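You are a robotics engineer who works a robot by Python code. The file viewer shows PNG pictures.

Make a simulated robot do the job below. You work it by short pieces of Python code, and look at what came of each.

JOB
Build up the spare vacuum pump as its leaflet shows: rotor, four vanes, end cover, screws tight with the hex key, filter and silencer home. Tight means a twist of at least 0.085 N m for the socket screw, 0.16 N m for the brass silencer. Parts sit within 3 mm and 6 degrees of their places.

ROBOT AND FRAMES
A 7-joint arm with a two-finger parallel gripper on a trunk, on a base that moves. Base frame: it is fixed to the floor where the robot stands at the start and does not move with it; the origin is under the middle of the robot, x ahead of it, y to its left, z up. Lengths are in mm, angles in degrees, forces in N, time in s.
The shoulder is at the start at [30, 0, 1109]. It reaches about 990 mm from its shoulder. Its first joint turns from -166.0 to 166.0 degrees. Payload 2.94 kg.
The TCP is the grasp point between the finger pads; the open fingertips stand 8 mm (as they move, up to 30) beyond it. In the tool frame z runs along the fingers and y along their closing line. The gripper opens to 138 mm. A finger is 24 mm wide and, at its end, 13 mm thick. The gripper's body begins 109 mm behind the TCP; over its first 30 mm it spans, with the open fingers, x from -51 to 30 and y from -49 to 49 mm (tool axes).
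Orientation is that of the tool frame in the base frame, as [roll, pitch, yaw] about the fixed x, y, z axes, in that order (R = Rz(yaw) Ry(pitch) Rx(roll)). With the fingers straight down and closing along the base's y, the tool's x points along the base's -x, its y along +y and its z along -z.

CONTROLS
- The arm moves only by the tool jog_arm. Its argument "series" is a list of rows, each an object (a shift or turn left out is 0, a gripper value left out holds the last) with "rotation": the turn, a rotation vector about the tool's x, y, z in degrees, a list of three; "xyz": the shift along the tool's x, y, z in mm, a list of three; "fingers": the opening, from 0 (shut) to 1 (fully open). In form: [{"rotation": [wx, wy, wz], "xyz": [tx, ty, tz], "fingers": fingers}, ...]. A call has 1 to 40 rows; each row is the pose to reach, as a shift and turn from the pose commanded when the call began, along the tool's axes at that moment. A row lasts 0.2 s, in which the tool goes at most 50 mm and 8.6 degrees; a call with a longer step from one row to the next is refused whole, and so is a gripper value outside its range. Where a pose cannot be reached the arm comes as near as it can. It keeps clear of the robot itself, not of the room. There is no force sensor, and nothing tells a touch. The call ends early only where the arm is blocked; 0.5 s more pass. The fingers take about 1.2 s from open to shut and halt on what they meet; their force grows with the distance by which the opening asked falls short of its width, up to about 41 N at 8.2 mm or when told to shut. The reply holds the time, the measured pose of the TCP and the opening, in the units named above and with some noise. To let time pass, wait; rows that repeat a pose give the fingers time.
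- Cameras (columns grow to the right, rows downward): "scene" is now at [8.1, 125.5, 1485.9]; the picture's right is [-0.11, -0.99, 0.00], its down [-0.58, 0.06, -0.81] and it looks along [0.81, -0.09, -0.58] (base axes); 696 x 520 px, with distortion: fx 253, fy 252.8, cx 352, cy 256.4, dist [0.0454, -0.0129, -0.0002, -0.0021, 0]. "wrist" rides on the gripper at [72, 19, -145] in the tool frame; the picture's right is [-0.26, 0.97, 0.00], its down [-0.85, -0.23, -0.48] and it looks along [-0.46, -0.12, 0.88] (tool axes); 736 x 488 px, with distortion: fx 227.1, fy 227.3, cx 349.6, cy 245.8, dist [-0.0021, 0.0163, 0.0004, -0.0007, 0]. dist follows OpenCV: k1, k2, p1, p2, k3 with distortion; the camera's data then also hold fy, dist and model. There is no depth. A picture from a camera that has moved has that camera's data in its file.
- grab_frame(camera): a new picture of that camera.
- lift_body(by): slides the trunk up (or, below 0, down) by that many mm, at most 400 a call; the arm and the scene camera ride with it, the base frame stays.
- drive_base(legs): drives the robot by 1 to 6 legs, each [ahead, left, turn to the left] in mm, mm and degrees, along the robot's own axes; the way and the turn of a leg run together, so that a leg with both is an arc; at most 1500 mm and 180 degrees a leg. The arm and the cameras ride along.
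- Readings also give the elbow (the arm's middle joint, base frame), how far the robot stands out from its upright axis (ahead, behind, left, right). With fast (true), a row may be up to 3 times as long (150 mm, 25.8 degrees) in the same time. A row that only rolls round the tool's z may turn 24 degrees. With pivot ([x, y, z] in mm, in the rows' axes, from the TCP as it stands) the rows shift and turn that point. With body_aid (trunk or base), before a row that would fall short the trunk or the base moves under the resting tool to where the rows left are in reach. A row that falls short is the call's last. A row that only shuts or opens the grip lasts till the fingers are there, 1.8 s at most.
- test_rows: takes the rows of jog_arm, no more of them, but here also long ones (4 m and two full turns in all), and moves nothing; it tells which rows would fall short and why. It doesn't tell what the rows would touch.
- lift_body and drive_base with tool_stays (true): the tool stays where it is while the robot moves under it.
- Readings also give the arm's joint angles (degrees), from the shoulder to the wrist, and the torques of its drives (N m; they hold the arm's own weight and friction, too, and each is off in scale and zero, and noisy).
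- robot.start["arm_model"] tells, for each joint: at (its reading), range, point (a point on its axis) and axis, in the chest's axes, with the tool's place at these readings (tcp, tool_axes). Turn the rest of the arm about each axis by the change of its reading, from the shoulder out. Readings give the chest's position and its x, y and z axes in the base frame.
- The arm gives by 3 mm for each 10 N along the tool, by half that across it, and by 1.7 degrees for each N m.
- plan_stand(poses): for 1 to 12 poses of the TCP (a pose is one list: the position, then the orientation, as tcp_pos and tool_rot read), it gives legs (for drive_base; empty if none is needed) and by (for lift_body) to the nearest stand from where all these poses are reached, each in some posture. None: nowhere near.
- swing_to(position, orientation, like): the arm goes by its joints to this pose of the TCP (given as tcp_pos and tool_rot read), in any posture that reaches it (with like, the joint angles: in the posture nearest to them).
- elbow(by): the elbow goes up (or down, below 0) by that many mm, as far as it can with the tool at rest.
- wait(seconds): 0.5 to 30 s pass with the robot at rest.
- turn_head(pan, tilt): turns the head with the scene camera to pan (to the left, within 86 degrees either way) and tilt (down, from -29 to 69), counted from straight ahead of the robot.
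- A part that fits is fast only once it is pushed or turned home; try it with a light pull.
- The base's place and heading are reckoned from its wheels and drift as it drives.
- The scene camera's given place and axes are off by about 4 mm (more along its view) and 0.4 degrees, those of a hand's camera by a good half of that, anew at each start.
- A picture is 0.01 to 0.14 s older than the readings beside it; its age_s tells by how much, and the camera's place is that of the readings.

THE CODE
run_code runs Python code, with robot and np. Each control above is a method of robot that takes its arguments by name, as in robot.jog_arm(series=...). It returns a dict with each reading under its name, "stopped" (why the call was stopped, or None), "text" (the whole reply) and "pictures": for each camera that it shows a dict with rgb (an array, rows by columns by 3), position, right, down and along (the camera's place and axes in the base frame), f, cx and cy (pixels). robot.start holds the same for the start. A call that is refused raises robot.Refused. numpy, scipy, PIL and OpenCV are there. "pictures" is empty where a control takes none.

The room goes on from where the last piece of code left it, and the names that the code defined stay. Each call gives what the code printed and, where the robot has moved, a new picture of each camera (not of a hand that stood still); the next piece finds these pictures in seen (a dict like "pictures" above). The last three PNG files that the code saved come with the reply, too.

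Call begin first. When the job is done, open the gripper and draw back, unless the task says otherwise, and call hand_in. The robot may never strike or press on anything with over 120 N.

Request:
begin()

```text
The code runs in /workdir/runs/start0.
time_s: 0.0
tcp_pos: [338.0, -317.2, 1119.7]
tool_rot: [179.9, 0.1, -179.9]
grip_width: 138.0
joint angles: [47.9, 10.1, 2.4, 96.2, -0.4, 73.7, -45.4]
joint torques: [0.24, -11.84, 0.04, -5.87, -0.02, 0.06, 0.11]
elbow: [96.4, -70.0, 1456.9]
trunk travel left (down, up): [-329.0, 125.0]
robot x, y, heading: [2.9, 1.7, -0.4]
stands out: [389.0, 283.0, 283.0, 410.0]
chest position: [-0.6, 0.1, 1108.4]
chest axes: [[1.0, 0.0, 0.0], [0.0, 1.0, 0.0], [0.0, 0.0, 1.0]]
head pan, tilt: [-6.1, 35.7]
at 0 s; pictures: scene, wrist
```

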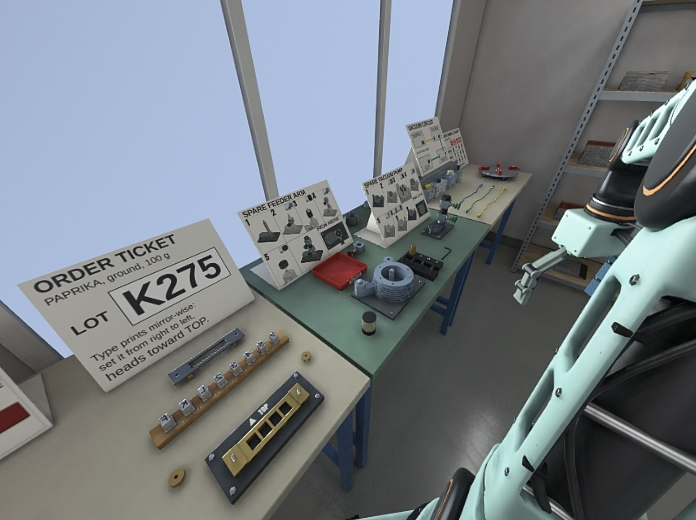

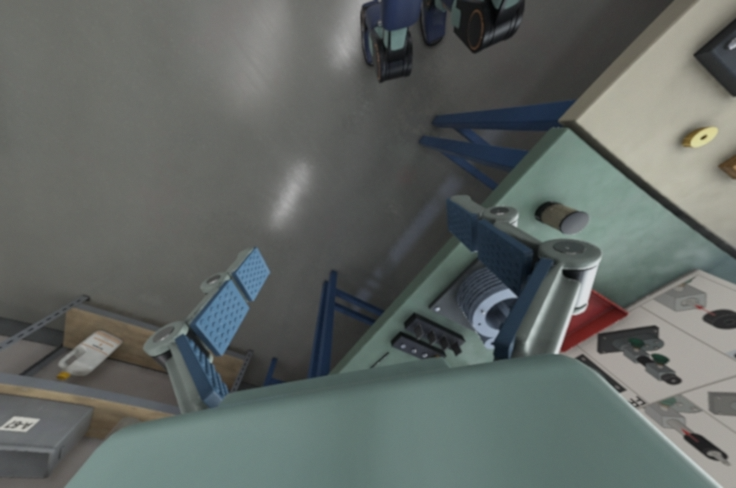

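```python
import pprint
s=robot.start
for k,v in s.items():
    if k=='pictures':
        for c,p in v.items(): print(c,{kk:(vv if kk!='rgb' else vv.shape) for kk,vv in p.items()})
    else: print(k, v)
from PIL import Image
im=Image.fromarray(s['pictures']['scene']['rgb'])
im.crop((300,140,500,350)).resize((1000,1050),Image.LANCZOS).save('a.png')
```

```text
stopped None
text time_s: 0.0
tcp_pos: [338.0, -317.2, 1119.7]
tool_rot: [179.9, 0.1, -179.9]
grip_width: 138.0
joint angles: [47.9, 10.1, 2.4, 96.2, -0.4, 73.7, -45.4]
joint torques: [0.24, -11.84, 0.04, -5.87, -0.02, 0.06, 0.11]
elbow: [96.4, -70.0, 1456.9]
trunk travel left (down, up): [-329.0, 125.0]
robot x, y, heading: [2.9, 1.7, -0.4]
stands out: [389.0, 283.0, 283.0, 410.0]
chest position: [-0.6, 0.1, 1108.4]
chest axes: [[1.0, 0.0, 0.0], [0.0, 1.0, 0.0], [0.0, 0.0, 1.0]]
head pan, tilt: [-6.1, 35.7]
time_s 0.0
tcp_pos [338.0, -317.2, 1119.7]
tool_rot [179.9, 0.1, -179.9]
grip_width 138.0
joint angles [47.9, 10.1, 2.4, 96.2, -0.4, 73.7, -45.4]
joint torques [0.24, -11.84, 0.04, -5.87, -0.02, 0.06, 0.11]
elbow [96.4, -70.0, 1456.9]
trunk travel left (down, up) [-329.0, 125.0]
robot x, y, heading [2.9, 1.7, -0.4]
stands out [389.0, 283.0, 283.0, 410.0]
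chest position [-0.6, 0.1, 1108.4]
chest axes [[1.0, 0.0, 0.0], [0.0, 1.0, 0.0], [0.0, 0.0, 1.0]]
head pan, tilt [-6.1, 35.7]
scene {'position': array([   8.1,  125.5, 1485.9]), 'right': array([-0.1071, -0.9943,  0.    ]), 'down': array([-0.5802,  0.0625, -0.8121]), 'along': array([ 0.8074, -0.0869, -0.5835]), 'f': 253.0, 'cx': 352.0, 'cy': 256.4, 'fy': 252.8, 'dist': array([ 0.0454, -0.0129, -0.0002, -0.0021,  0.    ]), 'model': 'radial', 'age_s': 0.048, 'rgb': (520, 696, 3)}
wrist {'position': array([ 268.5, -296.7, 1265.2]), 'right': array([0.2622, 0.9651, 0.0015]), 'down': array([ 0.8483, -0.2312,  0.4766]), 'along': array([ 0.4602, -0.1236, -0.8792]), 'f': 227.1, 'cx': 349.6, 'cy': 245.8, 'fy': 227.3, 'dist': array([-0.0021,  0.0163,  0.0004, -0.0007,  0.    ]), 'model': 'radial', 'age_s': 0.027, 'rgb': (488, 736, 3)}
arm_model {'at': [47.94, 10.09, 2.41, 96.25, -0.44, 73.67, -45.44], 'range': [[-164.0, 164.0], [-84.0, 118.0], [-147.0, 147.0], [2.0, 147.0], [-164.0, 164.0], [-115.0, 115.0], [-172.0, 172.0]], 'point': [[30.0, 0.0, -140.0], [30.0, 0.0, 0.0], [42.7, -14.0, 106.3], [95.9, -70.8, 348.5], [177.8, -154.5, 349.8], [338.1, -317.2, 282.9], [338.1, -317.2, 212.9]], 'axis': [[0.0, 0.0, -1.0], [0.7424, 0.67, 0.0], [0.1173, -0.13, 0.9845], [0.7141, 0.7001, 0.0074], [0.6733, -0.6838, -0.2811], [0.7126, 0.7016, 0.0], [0.0, 0.0, -1.0]], 'slides': [False, False, False, False, False, False, False], 'tcp': [338.1, -317.2, 10.9], 'tool_axes': [[-1.0, 0.0, 0.0], [0.0, 1.0, 0.0], [0.0, 0.0, -1.0]]}
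at 0 s; pictures: a.png
```

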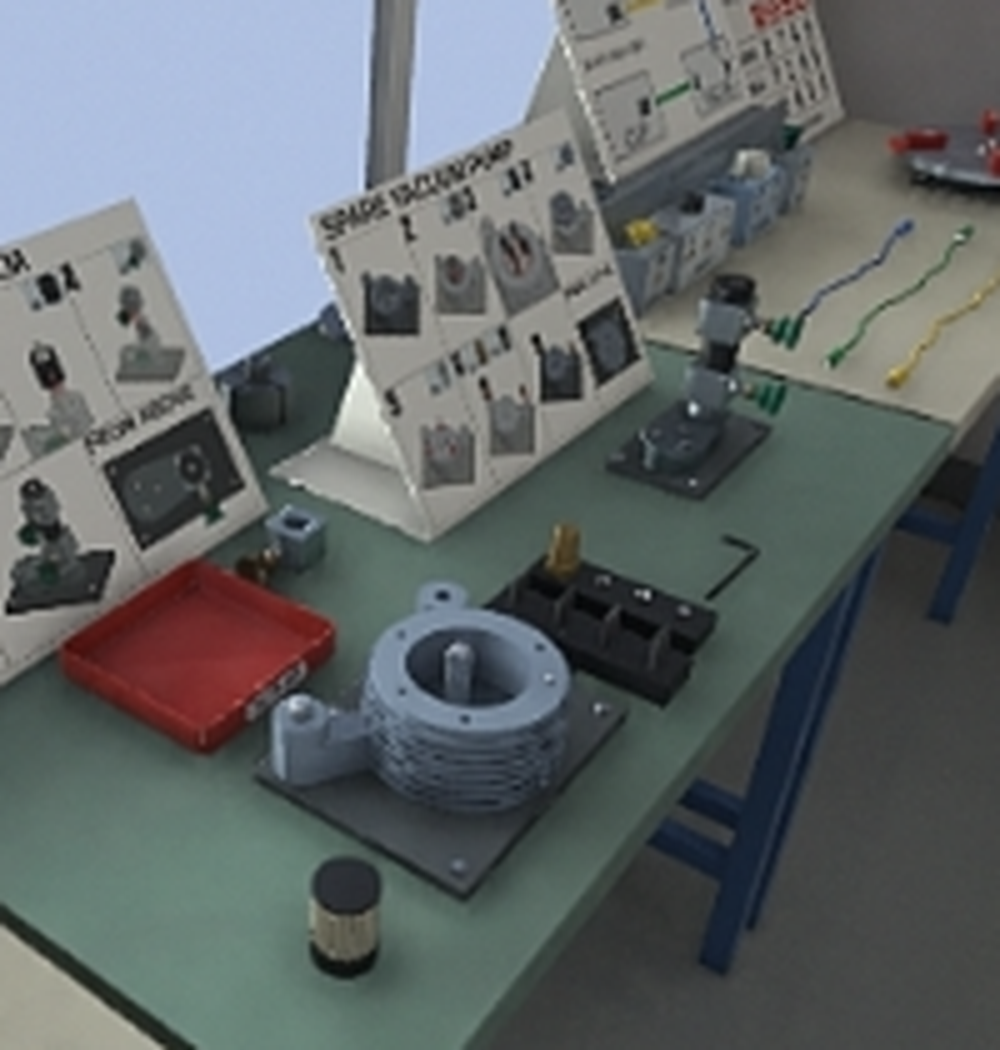

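```python
import cv2, math
from scipy.spatial.transform import Rotation as Rot
np.set_printoptions(precision=2,suppress=True)
def camK(p):
    return np.array([[p['f'],0,p['cx']],[0,p.get('fy',p['f']),p['cy']],[0,0,1.]]), np.array(p['dist'],float)
def camR(p):
    M=np.array([p['right'],p['down'],p['along']],float).T
    u,_,vt=np.linalg.svd(M); return u@vt
def ray(p,uv):
    K,D=camK(p)
    n=cv2.undistortPoints(np.array(uv,float).reshape(1,1,2),K,D).ravel()
    d=camR(p)@np.array([n[0],n[1],1.]); return np.array(p['position'],float), d/np.linalg.norm(d)
def onz(p,uv,z):
    o,d=ray(p,uv); return o+d*(z-o[2])/d[2]
def proj(p,X):
    K,D=camK(p); X=np.array(X,float).reshape(-1,3)
    Xc=(X-p['position'])@camR(p)
    uv,_=cv2.projectPoints(Xc,np.zeros(3),np.zeros(3),K,D); return uv.reshape(-1,2).squeeze()
def tri(obs):
    A=np.zeros((3,3));b=np.zeros(3);rs=[]
    for p,uv in obs:
        o,d=ray(p,uv);M=np.eye(3)-np.outer(d,d);A+=M;b+=M@o;rs.append((o,M))
    X=np.linalg.solve(A,b)
    return X,np.array([np.linalg.norm(M@(X-o)) for o,M in rs])
def crop(p,box,sc,name,grid=0):
    from PIL import ImageDraw
    im=Image.fromarray(p['rgb']).crop(box); im=im.resize((int(im.width*sc),int(im.height*sc)),Image.BICUBIC)
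    if grid:
        d=ImageDraw.Draw(im)
        for x in range((box[0]//grid+1)*grid,box[2],grid):
            X=(x+.5-box[0])*sc; d.line([(X,0),(X,8)],fill=(255,255,0)); d.text((X+2,8),str(x),fill=(255,255,0))
            for y in range((box[1]//grid+1)*grid,box[3],grid):
                Y=(y+.5-box[1])*sc; d.ellipse([X-1,Y-1,X+1,Y+1],fill=(255,255,0))
        for y in range((box[1]//grid+1)*grid,box[3],grid):
            Y=(y+.5-box[1])*sc; d.line([(0,Y),(8,Y)],fill=(255,255,0)); d.text((10,Y-5),str(y),fill=(255,255,0))
    im.save(name)
S0=s['pictures']['scene'];W0=s['pictures']['wrist']
print(tri([(S0,(369,316.5)),(W0,(575,221))]))
print(tri([(S0,(373,374)),(W0,(563,126))]))
X,_=tri([(S0,(373,374)),(W0,(563,126))])
zt=X[2]
for n,uv in dict(c1=(373,374),c2=(476,247),c3=(490,224),pump=(394,295),filt=(369,333),leafL=(386,247),leafR=(430,217),key=(447,253),feeder=(438,232),tray=(340,274)).items(): print(n,onz(S0,uv,zt))
```

```text
(array([501.96,  22.95, 912.55]), array([3.36, 3.36]))
(array([364.19,  32.37, 847.26]), array([1.94, 1.94]))
c1 [362.07  31.92 847.26]
c2 [ 904.05 -535.65  847.26]
c3 [1101.88 -714.53  847.26]
pump [641.19 -93.28 847.26]
filt [489.84  21.6  847.26]
leafL [ 948.25 -131.72  847.26]
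leafR [1215.   -435.95  847.26]
key [ 872.48 -387.15  847.26]
feeder [1052.81 -417.51  847.26]
tray [778.53  90.11 847.26]
at 0 s; pictures: none, as the robot has not moved
```

```python
for uv in [(512,270),(590,295),(443,333),(348,488),(490,263)]: print(uv,onz(S0,uv,0))
print(onz(S0,(265,518),zt))
ims=[]
for pan,tilt in [(-45,40),(-86,45),(45,40)]:
    r=robot.turn_head(pan=pan,tilt=tilt)
    p=r['pictures'].get('scene') or robot.grab_frame(camera='scene')['pictures']['scene']
    ims.append(p)
    Image.fromarray(p['rgb']).save(f'h{pan}.png')
r=robot.turn_head(pan=0,tilt=40)
```

```text
(512, 270) [ 1690.61 -1545.96     0.  ]
(590, 295) [ 1321.07 -1964.92     0.  ]
(443, 333) [1075.57 -634.69    0.  ]
(348, 488) [339.43 105.58   0.  ]
(490, 263) [ 1813.29 -1405.45     0.  ]
[128.39 264.41 847.26]
at 7 s; pictures: scene, wrist, h-45.png, h-86.png, h45.png
```

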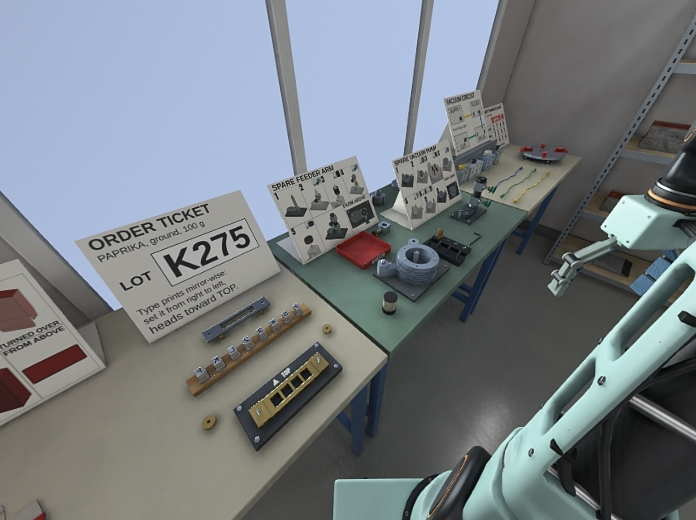

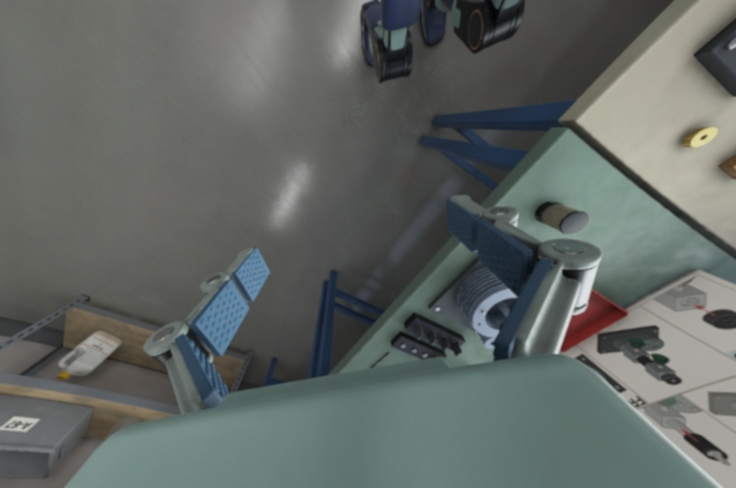

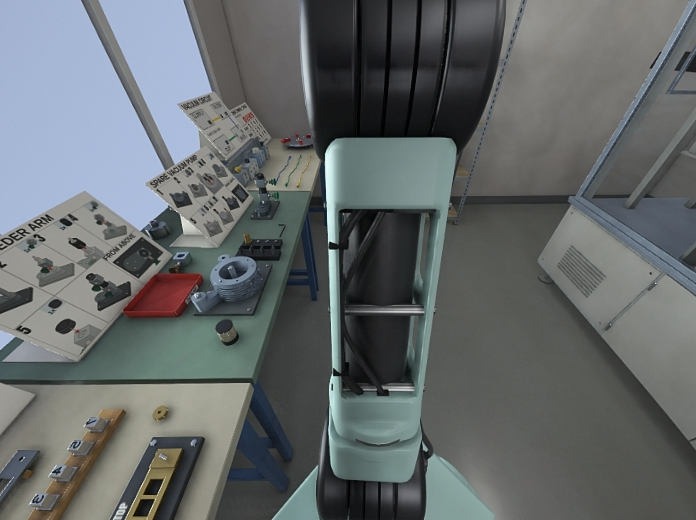

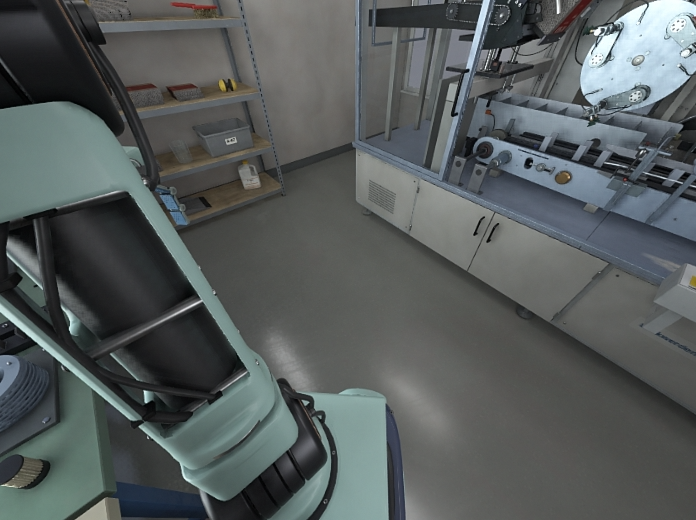

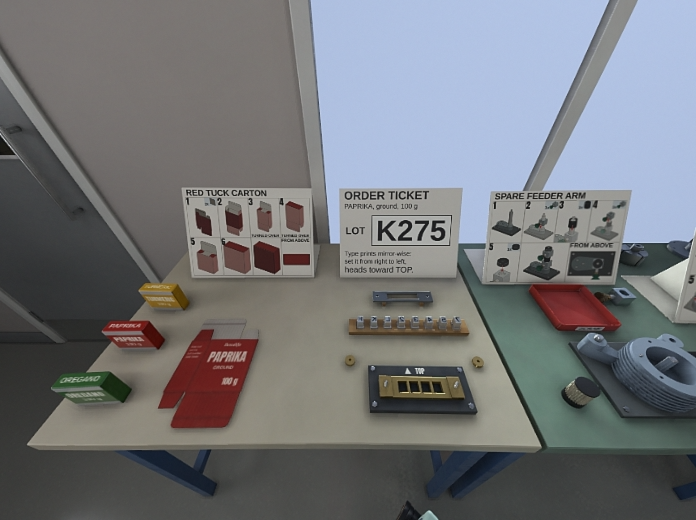

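```python
C0=np.array([362,32.]);th=math.radians(-45.2);U=np.array([math.cos(th),math.sin(th)]);V=np.array([-U[1],U[0]])
def uvz(X): X=np.array(X,float); return np.array([(X[:2]-C0)@U,(X[:2]-C0)@V,X[2]])
for uv in [(367,215),(525,316),(696,430),(283,196)]: print(uvz(onz(ims[1],uv,0)))
for uv in [(30,447),(541,451),(690,450)]: print(uvz(onz(ims[2],uv,zt)))
print(r['robot x, y, heading'])
```

```text
[ 1134.66 -1742.48     0.  ]
[ -368.45 -1756.33     0.  ]
[-1175.76 -1739.99     0.  ]
[ 1970.68 -1292.43     0.  ]
[-1027.4      2.9    847.26]
[ -6.92  -4.81 847.26]
[293.01  -2.26 847.26]
[2.9, 1.7, -0.4]
at 7 s; pictures: none, as the robot has not moved
```

```python
def show(r,keys=('tcp_pos','tool_rot','grip_width','joint angles','robot x, y, heading','stopped')):
    print(' | '.join(f"{k}: {r.get(k)}" for k in keys))
def body(vec,h):
    h=math.radians(h);return [vec[0]*math.cos(h)+vec[1]*math.sin(h),-vec[0]*math.sin(h)+vec[1]*math.cos(h)]
p0=np.array([2.9,1.7]);p1=p0-V*250;p2=C0+U*420-V*520
r=robot.drive_base(legs=[body(p1-p0,-0.4)+[0],body(p2-p1,-0.4)+[0],[0,0,45.2]])
print(r['text'])
r=robot.turn_head(pan=0,tilt=40)
```

```text
time_s: 15.2
tcp_pos: [755.0, -584.1, 1119.8]
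tool_rot: [-179.9, -0.1, -132.3]
grip_width: 138.0
joint angles: [47.9, 10.1, 2.4, 96.2, -0.6, 73.7, -45.3]
joint torques: [0.91, -11.45, 0.0, -5.79, 0.06, -0.03, 0.08]
elbow: [411.6, -595.0, 1457.0]
trunk travel left (down, up): [-329.0, 125.0]
robot x, y, heading: [292.8, -622.4, 47.5]
stands out: [389.0, 283.0, 283.0, 410.0]
chest position: [292.5, -621.1, 1108.2]
chest axes: [[0.6729, 0.7397, 0.0003], [-0.7397, 0.6729, -0.0002], [-0.0003, -0.0001, 1.0]]
head pan, tilt: [0.0, 40.0]
at 16 s; pictures: scene, wrist
```

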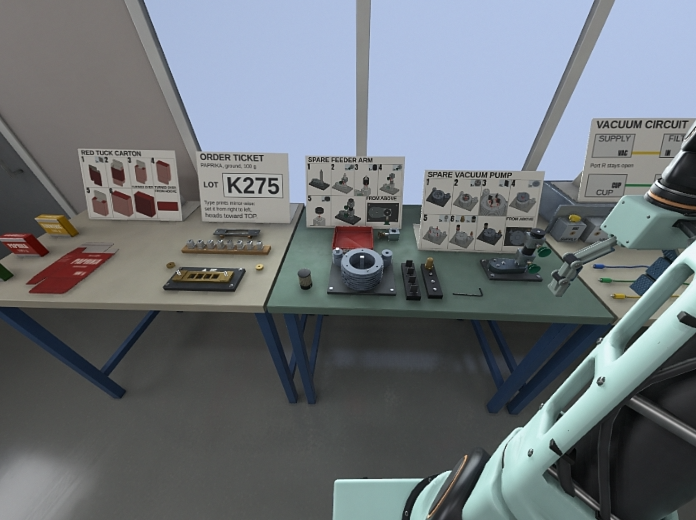

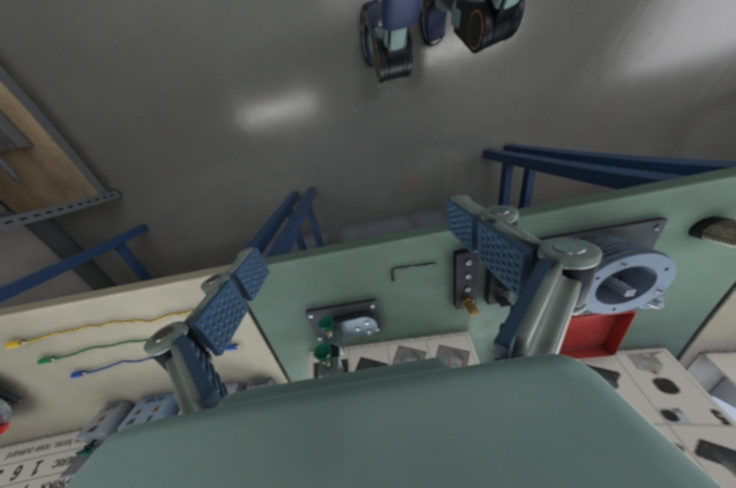

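```python
S=seen['scene']
crop(S,(270,150,600,330),3.5,'a.png',20)
for uv in [(266,311),(612,322),(440,316)]: print(uvz(onz(S,uv,zt)))
```

```text
[ -8.09 -30.13 847.26]
[1013.34  -15.03  847.26]
[522.45 -22.96 847.26]
at 16 s; pictures: a.png
```

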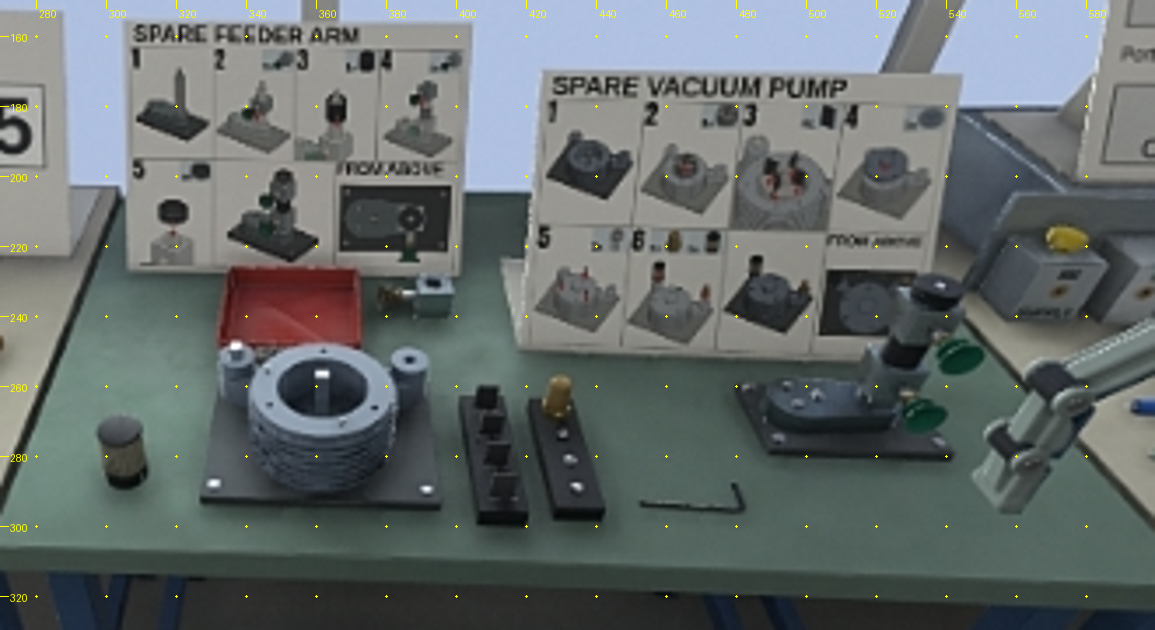

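```python
r=robot.drive_base(legs=[[150,0,-1.9]])
print(r['text'])
r=robot.lift_body(by=100)
r=robot.turn_head(pan=-10,tilt=45)
print(r['text'])
```

```text
time_s: 17.7
tcp_pos: [855.8, -500.5, 1120.0]
tool_rot: [180.0, 0.0, -134.6]
grip_width: 138.0
joint angles: [47.9, 10.1, 2.4, 96.2, -0.4, 73.7, -45.4]
joint torques: [0.18, -11.64, 0.2, -5.82, 0.04, 0.05, 0.07]
elbow: [512.9, -499.9, 1457.8]
trunk travel left (down, up): [-329.0, 125.0]
robot x, y, heading: [390.9, -520.8, 45.6]
stands out: [389.0, 283.0, 283.0, 410.0]
chest position: [391.6, -518.5, 1109.5]
chest axes: [[0.7027, 0.7114, -0.0002], [-0.7114, 0.7027, 0.0001], [0.0002, 0.0001, 1.0]]
head pan, tilt: [-0.1, 40.0]
time_s: 20.6
tcp_pos: [854.1, -500.5, 1220.2]
tool_rot: [-180.0, 0.0, -134.6]
grip_width: 138.0
joint angles: [47.9, 10.1, 2.3, 96.3, -0.4, 73.6, -45.5]
joint torques: [-0.07, -11.46, 0.03, -6.03, -0.02, 0.13, 0.08]
elbow: [509.6, -500.4, 1555.4]
trunk travel left (down, up): [-429.0, 25.0]
robot x, y, heading: [391.3, -520.4, 45.5]
stands out: [389.0, 283.0, 283.0, 410.0]
chest position: [392.3, -517.6, 1209.1]
chest axes: [[0.7028, 0.7114, 0.0], [-0.7114, 0.7028, 0.0], [0.0, 0.0, 1.0]]
head pan, tilt: [-9.9, 44.9]
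at 21 s; pictures: scene, wrist
```

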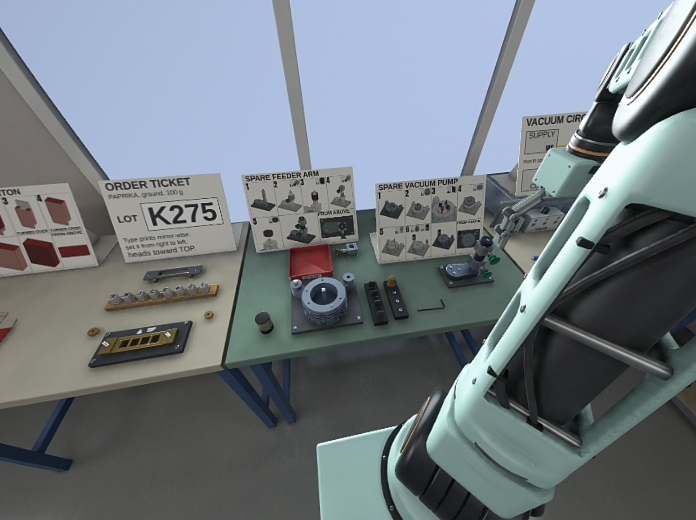

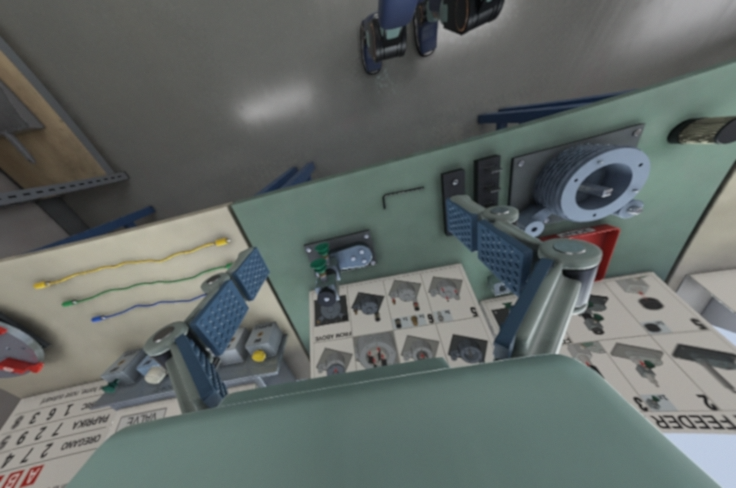

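```python
S=seen['scene'];W=seen['wrist']
for uv in [(224,367),(400,337),(500,316)]: print(uvz(onz(S,uv,zt)))
for n,uv in dict(leafL=(378,262),leafR=(470,258),feedL=(252,252)).items(): print(n,uvz(onz(S,uv,zt)))
print(uvz([391.3,-520.4,0]))
TR=np.array([[U[0],V[0],0],[U[1],V[1],0],[0,0,1.]]);T0=np.array([C0[0],C0[1],0])
def toT(X): return (np.array(X,float)-T0)@TR
def toB(X): return np.array(X,float)@TR.T+T0
def rpy2R(a): return Rot.from_euler('xyz',a,degrees=True).as_matrix()
def R2rpy(R): return Rot.from_matrix(R).as_euler('xyz',degrees=True)
def rx(a): return Rot.from_euler('x',a,degrees=True).as_matrix()
def ry(a): return Rot.from_euler('y',a,degrees=True).as_matrix()
def rz(a): return Rot.from_euler('z',a,degrees=True).as_matrix()
RD=np.array([[0,-1,0],[-1,0,0],[0,0,-1.]]).T
def ori(yaw=0,tilt=0,roll=0):
    # bench frame; yaw 0: camera on robot side; tilt>0: fingers lean toward -x tool (away from camera)
    return rz(yaw)@RD@ry(-tilt)@rx(roll)
def picT(p):
    q=dict(p);q['position']=toT(p['position'])
    for k in('right','down','along'): q[k]=np.array(p[k])@TR
    return q
class St: pass
st=St()
def upd(r):
    st.r=r; st.mp=toT(r['tcp_pos']); st.mR=TR.T@rpy2R(r['tool_rot']); st.w=r['grip_width']; st.q=np.array(r['joint angles']); st.tq=np.array(r['joint torques'])
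    return r
def sync(n=1):
    st.p=st.mp.copy(); st.R=st.mR.copy()
def rep(tag=''):
    e=Rot.from_matrix(st.mR@st.R.T).as_rotvec(degrees=True)
    print(tag,'cmd',st.p,'meas-cmd',st.mp-st.p,'rot',e,'w',st.w,'q',st.q,'stop',st.r.get('stopped'))
def rows_for(poses,fingers=None):
    rows=[]
    for i,(p,R) in enumerate(poses):
        d={'xyz':(st.R.T@(np.array(p)-st.p)).tolist(),'rotation':Rot.from_matrix(st.R.T@R).as_rotvec(degrees=True).tolist()}
        if fingers is not None: d['fingers']=float(fingers)
        rows.append(d)
    return rows
def jog(poses,fingers=None,**kw):
    for i in range(0,len(poses),40):
        ch=poses[i:i+40]
        r=upd(robot.jog_arm(series=rows_for(ch,fingers),**kw))
        st.p=np.array(ch[-1][0],float);st.R=ch[-1][1].copy()
        if r.get('stopped'):
            print('STOPPED',r['stopped']); sync(); return r
    return r
def line(p,R,step=30,astep=6,p0=None,R0=None):
    p0=st.p if p0 is None else p0; R0=st.R if R0 is None else R0
    p=np.array(p,float); rv=Rot.from_matrix(R0.T@R).as_rotvec()
    n=max(1,int(np.ceil(max(np.linalg.norm(p-p0)/step,np.degrees(np.linalg.norm(rv))/astep))))
    return [(p0+(p-p0)*k/n,R0@Rot.from_rotvec(rv*k/n).as_matrix()) for k in range(1,n+1)]
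def go(p=None,R=None,step=30,astep=6,fingers=None,**kw):
    p=st.p if p is None else p; R=st.R if R is None else R
    return jog(line(p,R,step,astep),fingers,**kw)
def mv(d,**kw): return go(st.p+np.array(d,float),**kw)
def grip(w):
    return upd(robot.jog_arm(series=[{'fingers':float(np.clip(w/138,0,1))}]))
def test(p,R):
    r=robot.test_rows(series=rows_for(line(p,R,100,20))); print(r['text']); return r
def shot(cam='wrist'):
    r=robot.grab_frame(camera=cam); return picT(r['pictures'][cam])
def swing(p,R,like=None):
    kw=dict(position=toB(p).tolist(),orientation=R2rpy(TR@R).tolist())
    if like is not None: kw['like']=list(map(float,like))
    r=upd(robot.swing_to(**kw)); st.p=np.array(p,float); st.R=R.copy(); return r
upd(robot.wait(seconds=0.5));sync();rep()
print(st.R)
print(robot.grab_frame(camera='wrist').keys())
```

```text
[-13.64 -21.98 847.26]
[496.77 -18.36 847.26]
[838.72   1.94 847.26]
leafL [505.1  303.17 847.26]
leafR [873.61 265.17 847.26]
feedL [  8.54 442.75 847.26]
[ 412.61 -368.45    0.  ]
 cmd [ 724.6   -26.04 1220.2 ] meas-cmd [0. 0. 0.] rot [0. 0. 0.] w 138.0 q [ 47.9  10.1   2.3  96.3  -0.4  73.6 -45.5] stop None
[[ 0.01 -1.    0.  ]
 [-1.   -0.01  0.  ]
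 [ 0.   -0.   -1.  ]]
dict_keys(['stopped', 'text', 'taken', 'pictures'])
at 21 s; pictures: scene, wrist
```

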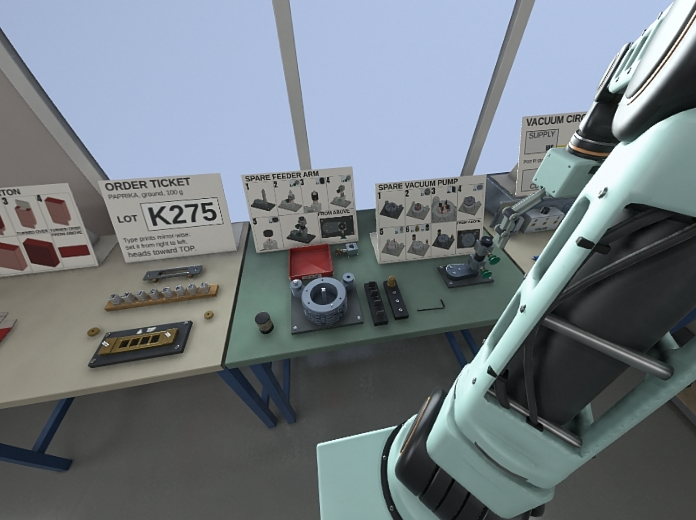

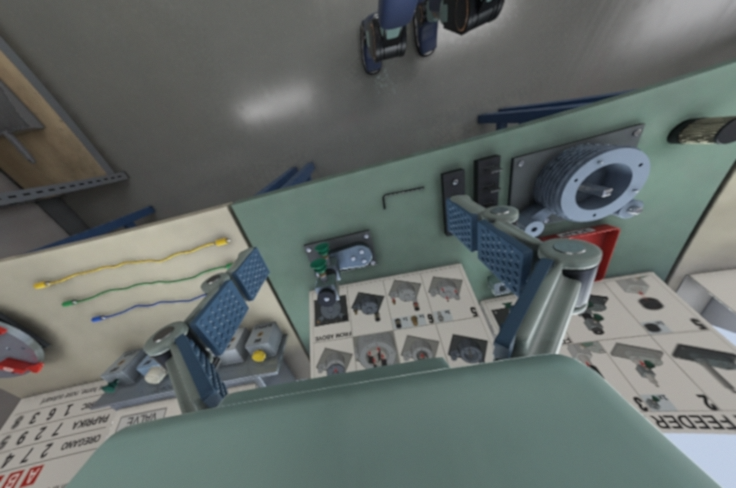

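```python
test([560,380,1260],ori(0,25))
go([560,380,1260],ori(0,25),step=40);rep()
```

```text
every row is in reach
 cmd [ 560.  380. 1260.] meas-cmd [ 0.26 -0.02  0.5 ] rot [-0.2  0.   0. ] w 138.0 q [ 17.7  44.    8.5  41.6  -0.8  70.5 -12.2] stop None
at 24 s; pictures: scene, wrist
```

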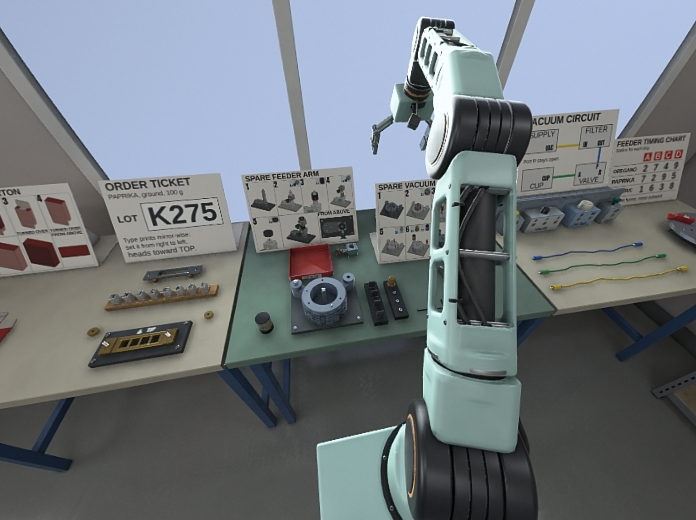

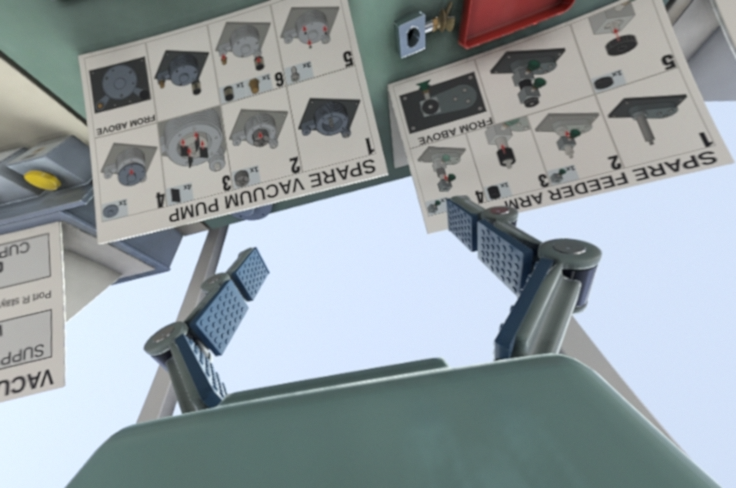

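```python
S=picT(seen['scene']);W=picT(seen['wrist']);S1=picT(S0)
Sprev=picT(robot.start['pictures']['scene'])
print('pumpleaf TL',tri([(S,(375.5,184.5)),(W,(387,175))]))
print('feeder TR',tri([(S,(353,167.5)),(W,(427,232))]))
print('feeder TL',tri([(S,(242,175.5)),(W,(733,161))]))
print('pumpleaf BL',tri([(S,(378,263)),(W,(346,-5))]))
print('pumpleaf TR',tri([(S1,(412.5,161.5)),(W,(98,244))]))
```

```text
pumpleaf TL (array([ 509.36,  450.62, 1105.79]), array([3.06, 3.06]))
feeder TR (array([ 451.27,  593.26, 1107.8 ]), array([2.72, 2.72]))
feeder TL (array([  26.54,  593.1 , 1107.49]), array([3.43, 3.43]))
pumpleaf BL (array([503.9 , 311.42, 834.73]), array([4.29, 4.29]))
pumpleaf TR (array([ 937.66,  430.19, 1114.27]), array([2.5, 2.5]))
at 24 s; pictures: none, as the robot has not moved
```

```python
r=upd(robot.drive_base(legs=[[70,0,0]]));sync();rep();print(toT(r['robot x, y, heading'][:2]+[0]),r['robot x, y, heading'])
test([560,600,1260],ori(0,25))
test([560,550,1260],ori(0,15))
```

```text
cmd [ 561.08  449.91 1259.7 ] meas-cmd [0. 0. 0.] rot [0. 0. 0.] w 138.0 q [ 17.7  43.9   8.5  41.8  -0.7  70.3 -12.3] stop None
[ 408.26 -295.21    0.  ] [440.2, -465.7, 45.5]
would fall short: row 1, 2 (row 1: the arm is stretched; short by 46.0 mm and 0.0 degrees; no clear posture reaches the last pose from here; it does with the base 200.0 mm ahead and 0.0 to the left; with body_aid the robot looks for a place from which the rows are in reach)
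would fall short: row 1, 2 (row 1: the arm is stretched; short by 31.0 mm and 3.0 degrees; no clear posture reaches the last pose from here; it does with the base 200.0 mm ahead and 0.0 to the left; with body_aid the robot looks for a place from which the rows are in reach)
at 25 s; pictures: scene, wrist
```

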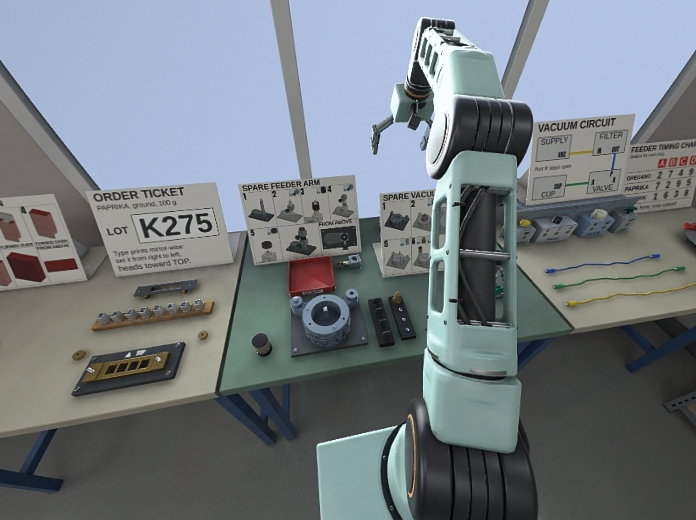

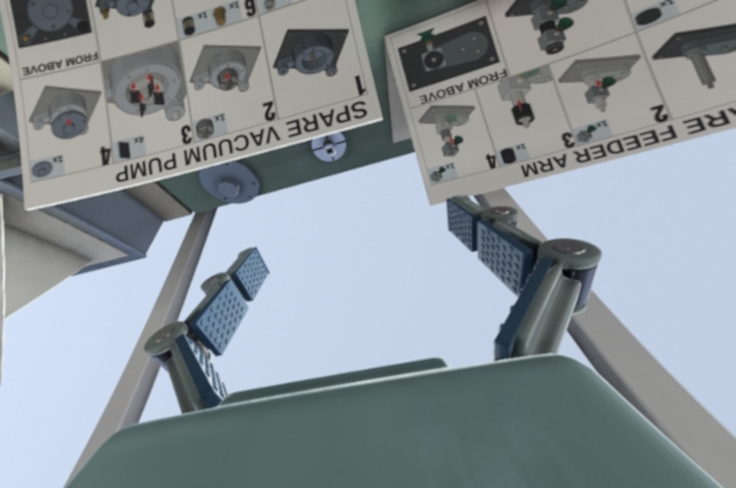

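```python
W1=picT(seen['wrist'])
print(onz(W1,(329,148),900),onz(W1,(229,182),860),onz(W1,(300,183),845))
go([600,530,1250],ori(0,25),step=40);rep()
W2=shot();crop(W2,(130,20,450,230),3.5,'a.png',20)
```

```text
[596.15 574.94 900.  ] [865.05 606.81 860.  ] [707.23 675.11 845.  ]
 cmd [ 600.  530. 1250.] meas-cmd [-24.94 -55.64   6.8 ] rot [-0.2  0.  -0.1] w 138.0 q [ 15.5  61.4   5.8   8.9   0.5  85.6 -13.3] stop None
at 26 s; pictures: scene, wrist, a.png
```

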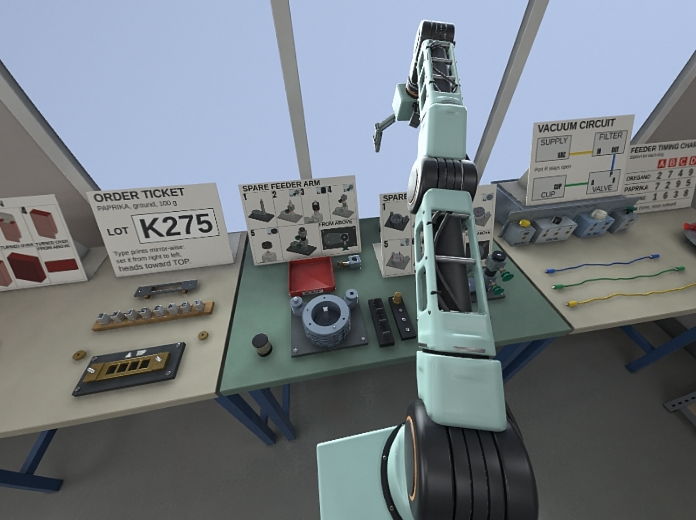

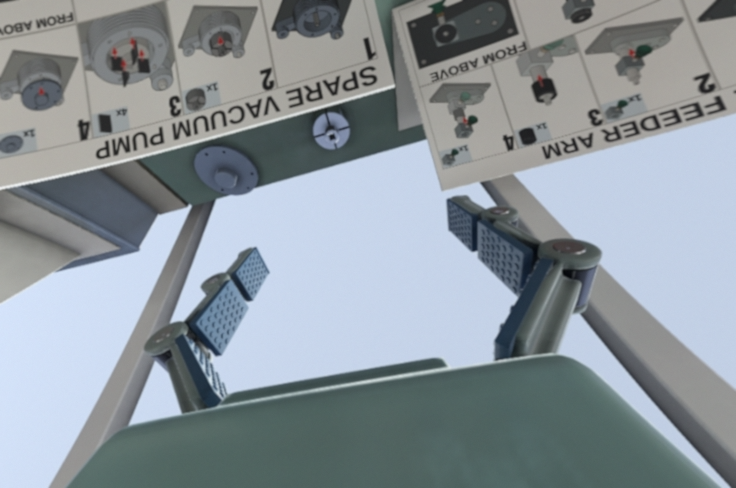

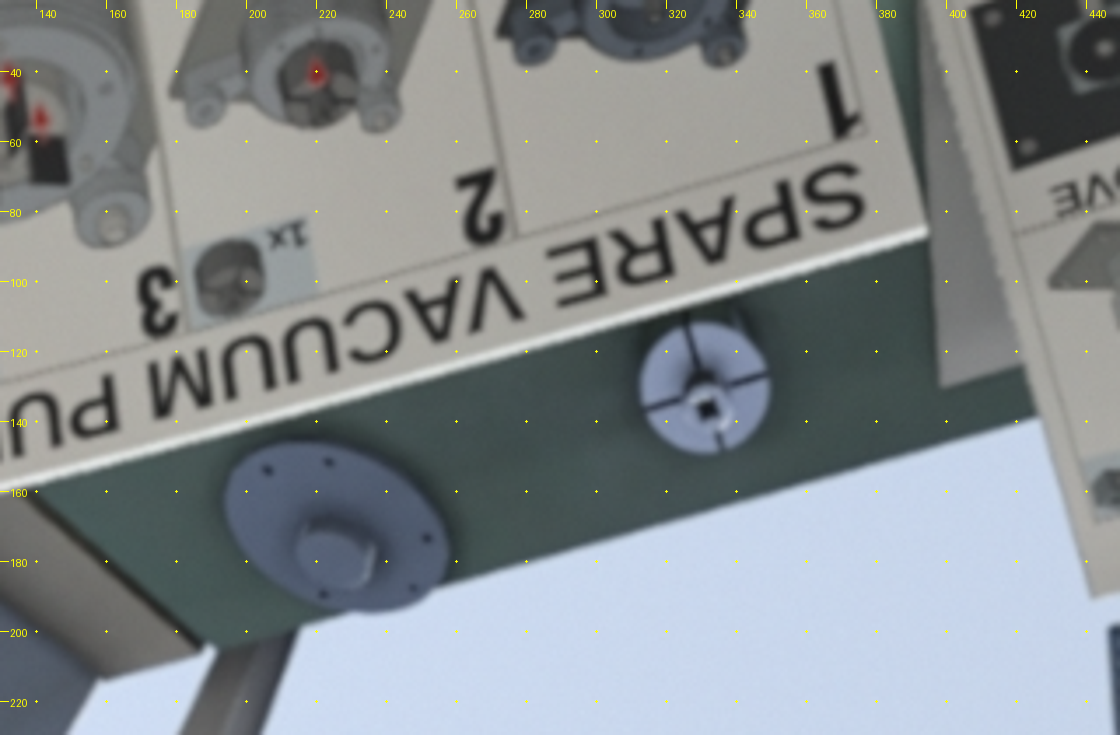

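```python
print(st.r['text'])
def jog(poses,fingers=None,**kw):
    for i in range(0,len(poses),40):
        ch=poses[i:i+40]
        r=upd(robot.jog_arm(series=rows_for(ch,fingers),**kw))
        st.p=np.array(ch[-1][0],float);st.R=ch[-1][1].copy()
        head=r['text'].split('time_s')[0].strip(); tail=r['text'].split('head pan, tilt')[-1].split('\n',1)[1:]
        if r.get('stopped') or 'short' in r['text'] or 'blocked' in r['text']:
            print('STOPPED',r['stopped'],head,tail); sync(); raise RuntimeError('stopped')
    return r
upd(robot.wait(seconds=0.5));sync()
S=picT(seen['scene'])
print('chest corner',onz(S,(317,445),1209-140),onz(S,(395,427),1209-140))
for P in ([596,580,900],[865,607,880]):
    print(robot.plan_stand(poses=[toB(P).tolist()+R2rpy(TR@ori(90,0)).tolist()])['text'])
```

```text
time_s: 26.1
tcp_pos: [1103.8, -41.8, 1256.8]
tool_rot: [180.0, 24.8, -135.3]
grip_width: 138.0
joint angles: [15.5, 61.4, 5.8, 8.9, 0.5, 85.6, -13.3]
joint torques: [-0.11, -21.81, 0.31, -5.39, 0.13, -0.74, 0.19]
elbow: [748.7, -281.0, 1350.2]
out of reach, approached as far as the arm can: row 2 (row 2: the arm is stretched; short by 28.0 mm and 0.0 degrees)
joints allow a turn about the tool's z of: [180.0, -160.0]
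trunk travel left (down, up): [-429.0, 24.0]
robot x, y, heading: [440.5, -465.4, 45.5]
stands out: [787.0, 283.0, 283.0, 283.0]
chest position: [440.7, -470.0, 1210.5]
chest axes: [[0.7048, 0.7094, 0.0004], [-0.7094, 0.7048, -0.0001], [-0.0004, -0.0002, 1.0]]
head pan, tilt: [-9.9, 44.9]
chest corner [ 248.19 -209.25 1069.  ] [ 377.74 -207.09 1069.  ]
legs: [[375.0, -150.0, 0.0], [0.0, 0.0, 30.0]]
by: -400.0
legs: [[375.0, -225.0, 0.0], [0.0, 0.0, 30.0]]
by: -400.0
at 27 s; pictures: scene, wrist
```

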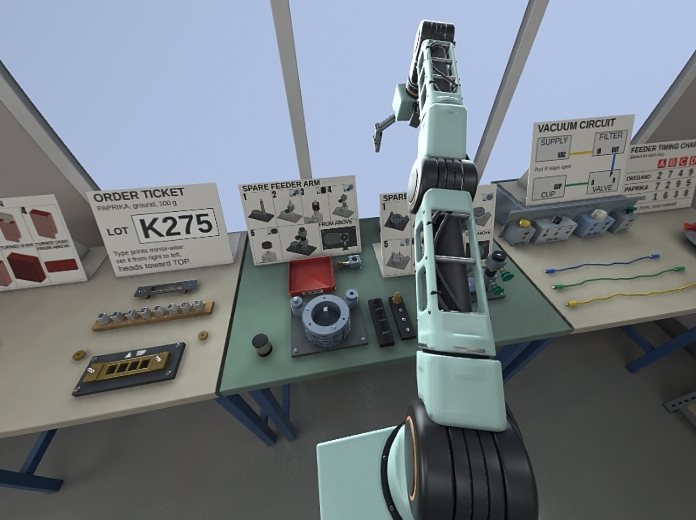

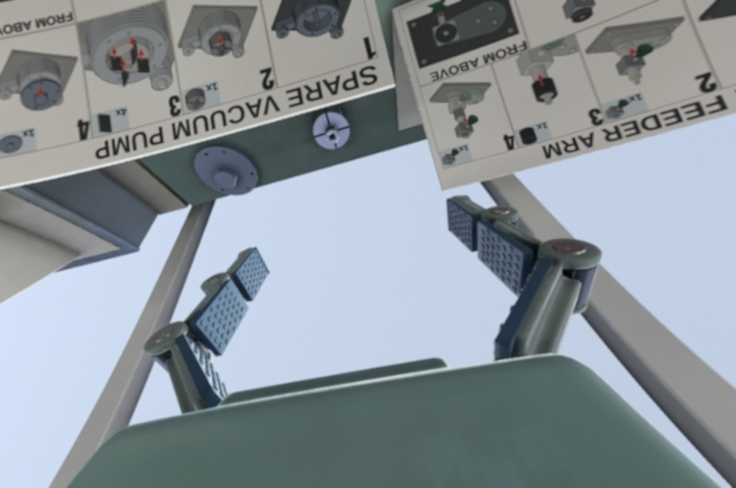

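```python
go([600,300,1250],ori(0,30),step=45)
def leafpt(u,f,off): # f 0 bottom..1 top
    return np.array([u,305+145*f,840+268*f])+off*np.array([0,-0.88,0.475])
go(leafpt(610,0.95,60),ori(0,62),step=40);rep()
L1=shot()
def updown(p,box,sc,name):
    im=Image.fromarray(p['rgb']).crop(box).rotate(180); im.resize((int(im.width*sc),int(im.height*sc)),Image.LANCZOS).save(name)
updown(L1,(0,0,736,360),2,'a.png')
```

```text
cmd [ 610.    389.95 1123.1 ] meas-cmd [-1.2   1.58  1.7 ] rot [ 0.1  -0.14 -0.07] w 138.0 q [ 72.8  52.1  64.8 109.6  25.7 -16.8 -73.3] stop None
at 30 s; pictures: scene, wrist, a.png
```

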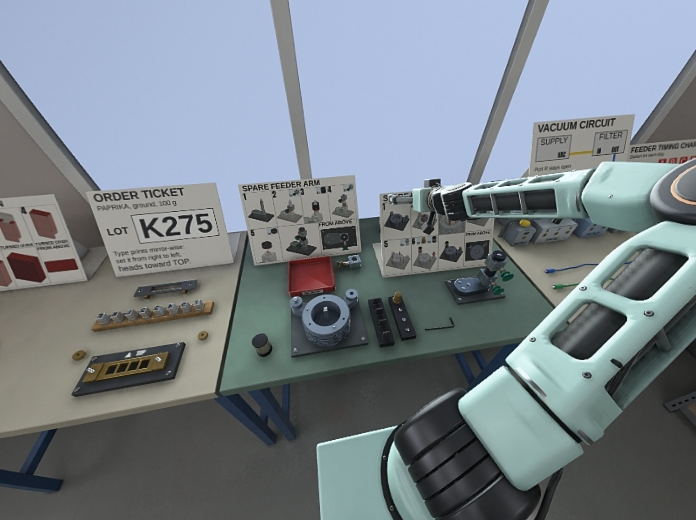

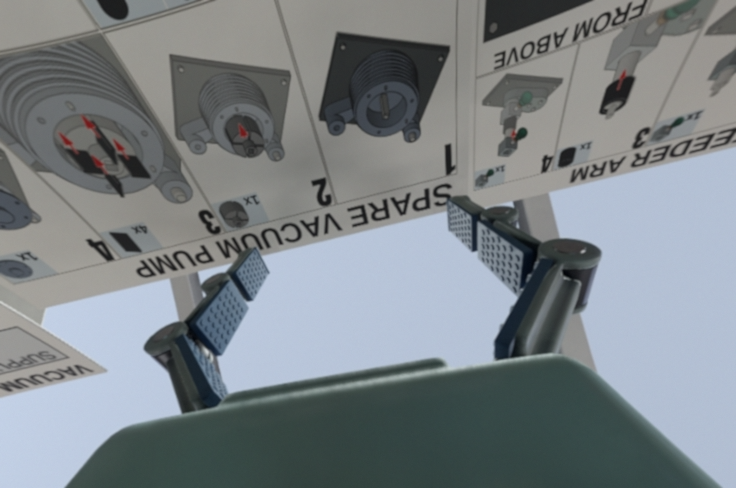

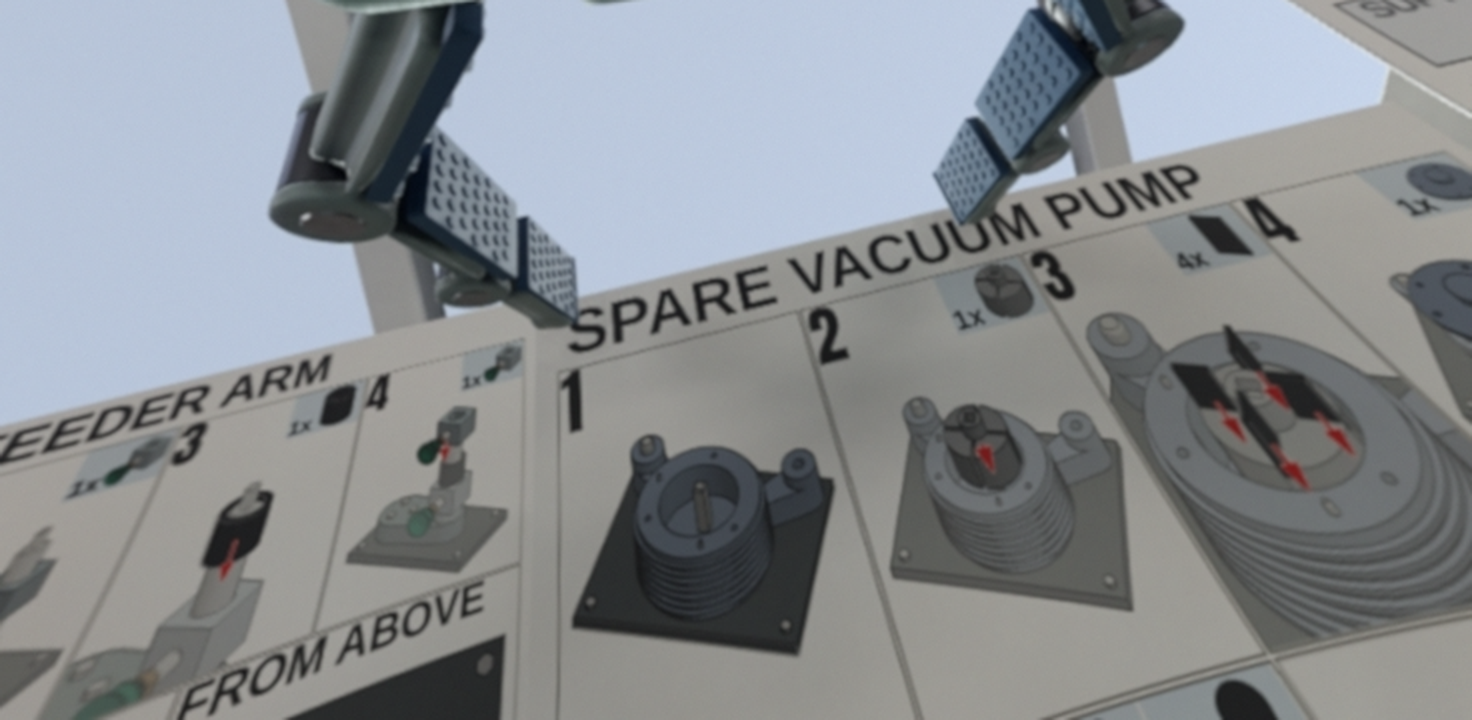

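```python
def warp(p,O,ex,ey,w,h,sc,interp=cv2.INTER_CUBIC):
    # picture on a plane: top-left O, ex right, ey down; w,h mm
    xs=(np.arange(int(w*sc))+.5)/sc;ys=(np.arange(int(h*sc))+.5)/sc
    X=np.array(O,float)+xs[None,:,None]*np.array(ex,float)+ys[:,None,None]*np.array(ey,float)
    Xc=(X-p['position'])@camR(p)
    x=Xc[...,0]/Xc[...,2];y=Xc[...,1]/Xc[...,2];k1,k2,p1,p2,k3=p['dist'];r2=x*x+y*y
    c=1+k1*r2+k2*r2*r2
    xd=x*c+2*p1*x*y+p2*(r2+2*x*x);yd=y*c+p1*(r2+2*y*y)+2*p2*x*y
    mx=(p['f']*xd+p['cx']).astype('f4');my=(p['fy']*yd+p['cy']).astype('f4')
    mx[Xc[...,2]<=0]=-10
    return cv2.remap(p['rgb'],mx,my,interp)
def leafimg(p,u0,u1,f0,f1,sc,name):
    e=np.array([0,-145,-268.]);Ln=np.linalg.norm(e)
    Image.fromarray(warp(p,leafpt(u0,f1,0),[1,0,0],e/Ln,u1-u0,(f1-f0)*Ln,sc)).save(name)
go(leafpt(800,0.9,55),ori(0,50),step=40);rep();print(toT(st.r['elbow']))
L2=shot();leafimg(L2,690,960,0.4,1,5,'a.png')
go(leafpt(780,0.55,70),ori(0,42),step=40);rep();print(toT(st.r['elbow']))
L3=shot();leafimg(L3,690,960,0,0.5,5,'b.png')
go(leafpt(600,0.5,55),ori(0,42),step=40);rep();print(toT(st.r['elbow']))
L4=shot();leafimg(L4,490,760,0,0.5,5,'c.png')
```

```text
cmd [ 800.    387.1  1107.33] meas-cmd [-2.4   2.97 -3.62] rot [0.   0.39 0.06] w 138.0 q [ 61.4  49.9  33.5  77.2  24.6  22.4 -66.3] stop None
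[ 658.27 -107.16 1419.6 ]
 cmd [ 780.    323.15 1020.65] meas-cmd [-1.12  0.39 -2.15] rot [ 0.4 -0.  -0.1] w 138.0 q [ 64.7  49.4  32.6  90.4  23.   15.8 -68.8] stop None
[ 666.6  -123.04 1423.5 ]
 cmd [ 600.    329.1  1000.12] meas-cmd [-3.79  3.48  2.48] rot [ 0.2  -0.07 -0.17] w 138.0 q [ 53.5  42.4  36.9 111.6  27.5  -6.4 -60.5] stop None
[ 609.56  -90.36 1456.5 ]
at 34 s; pictures: scene, wrist, a.png, b.png, c.png
```

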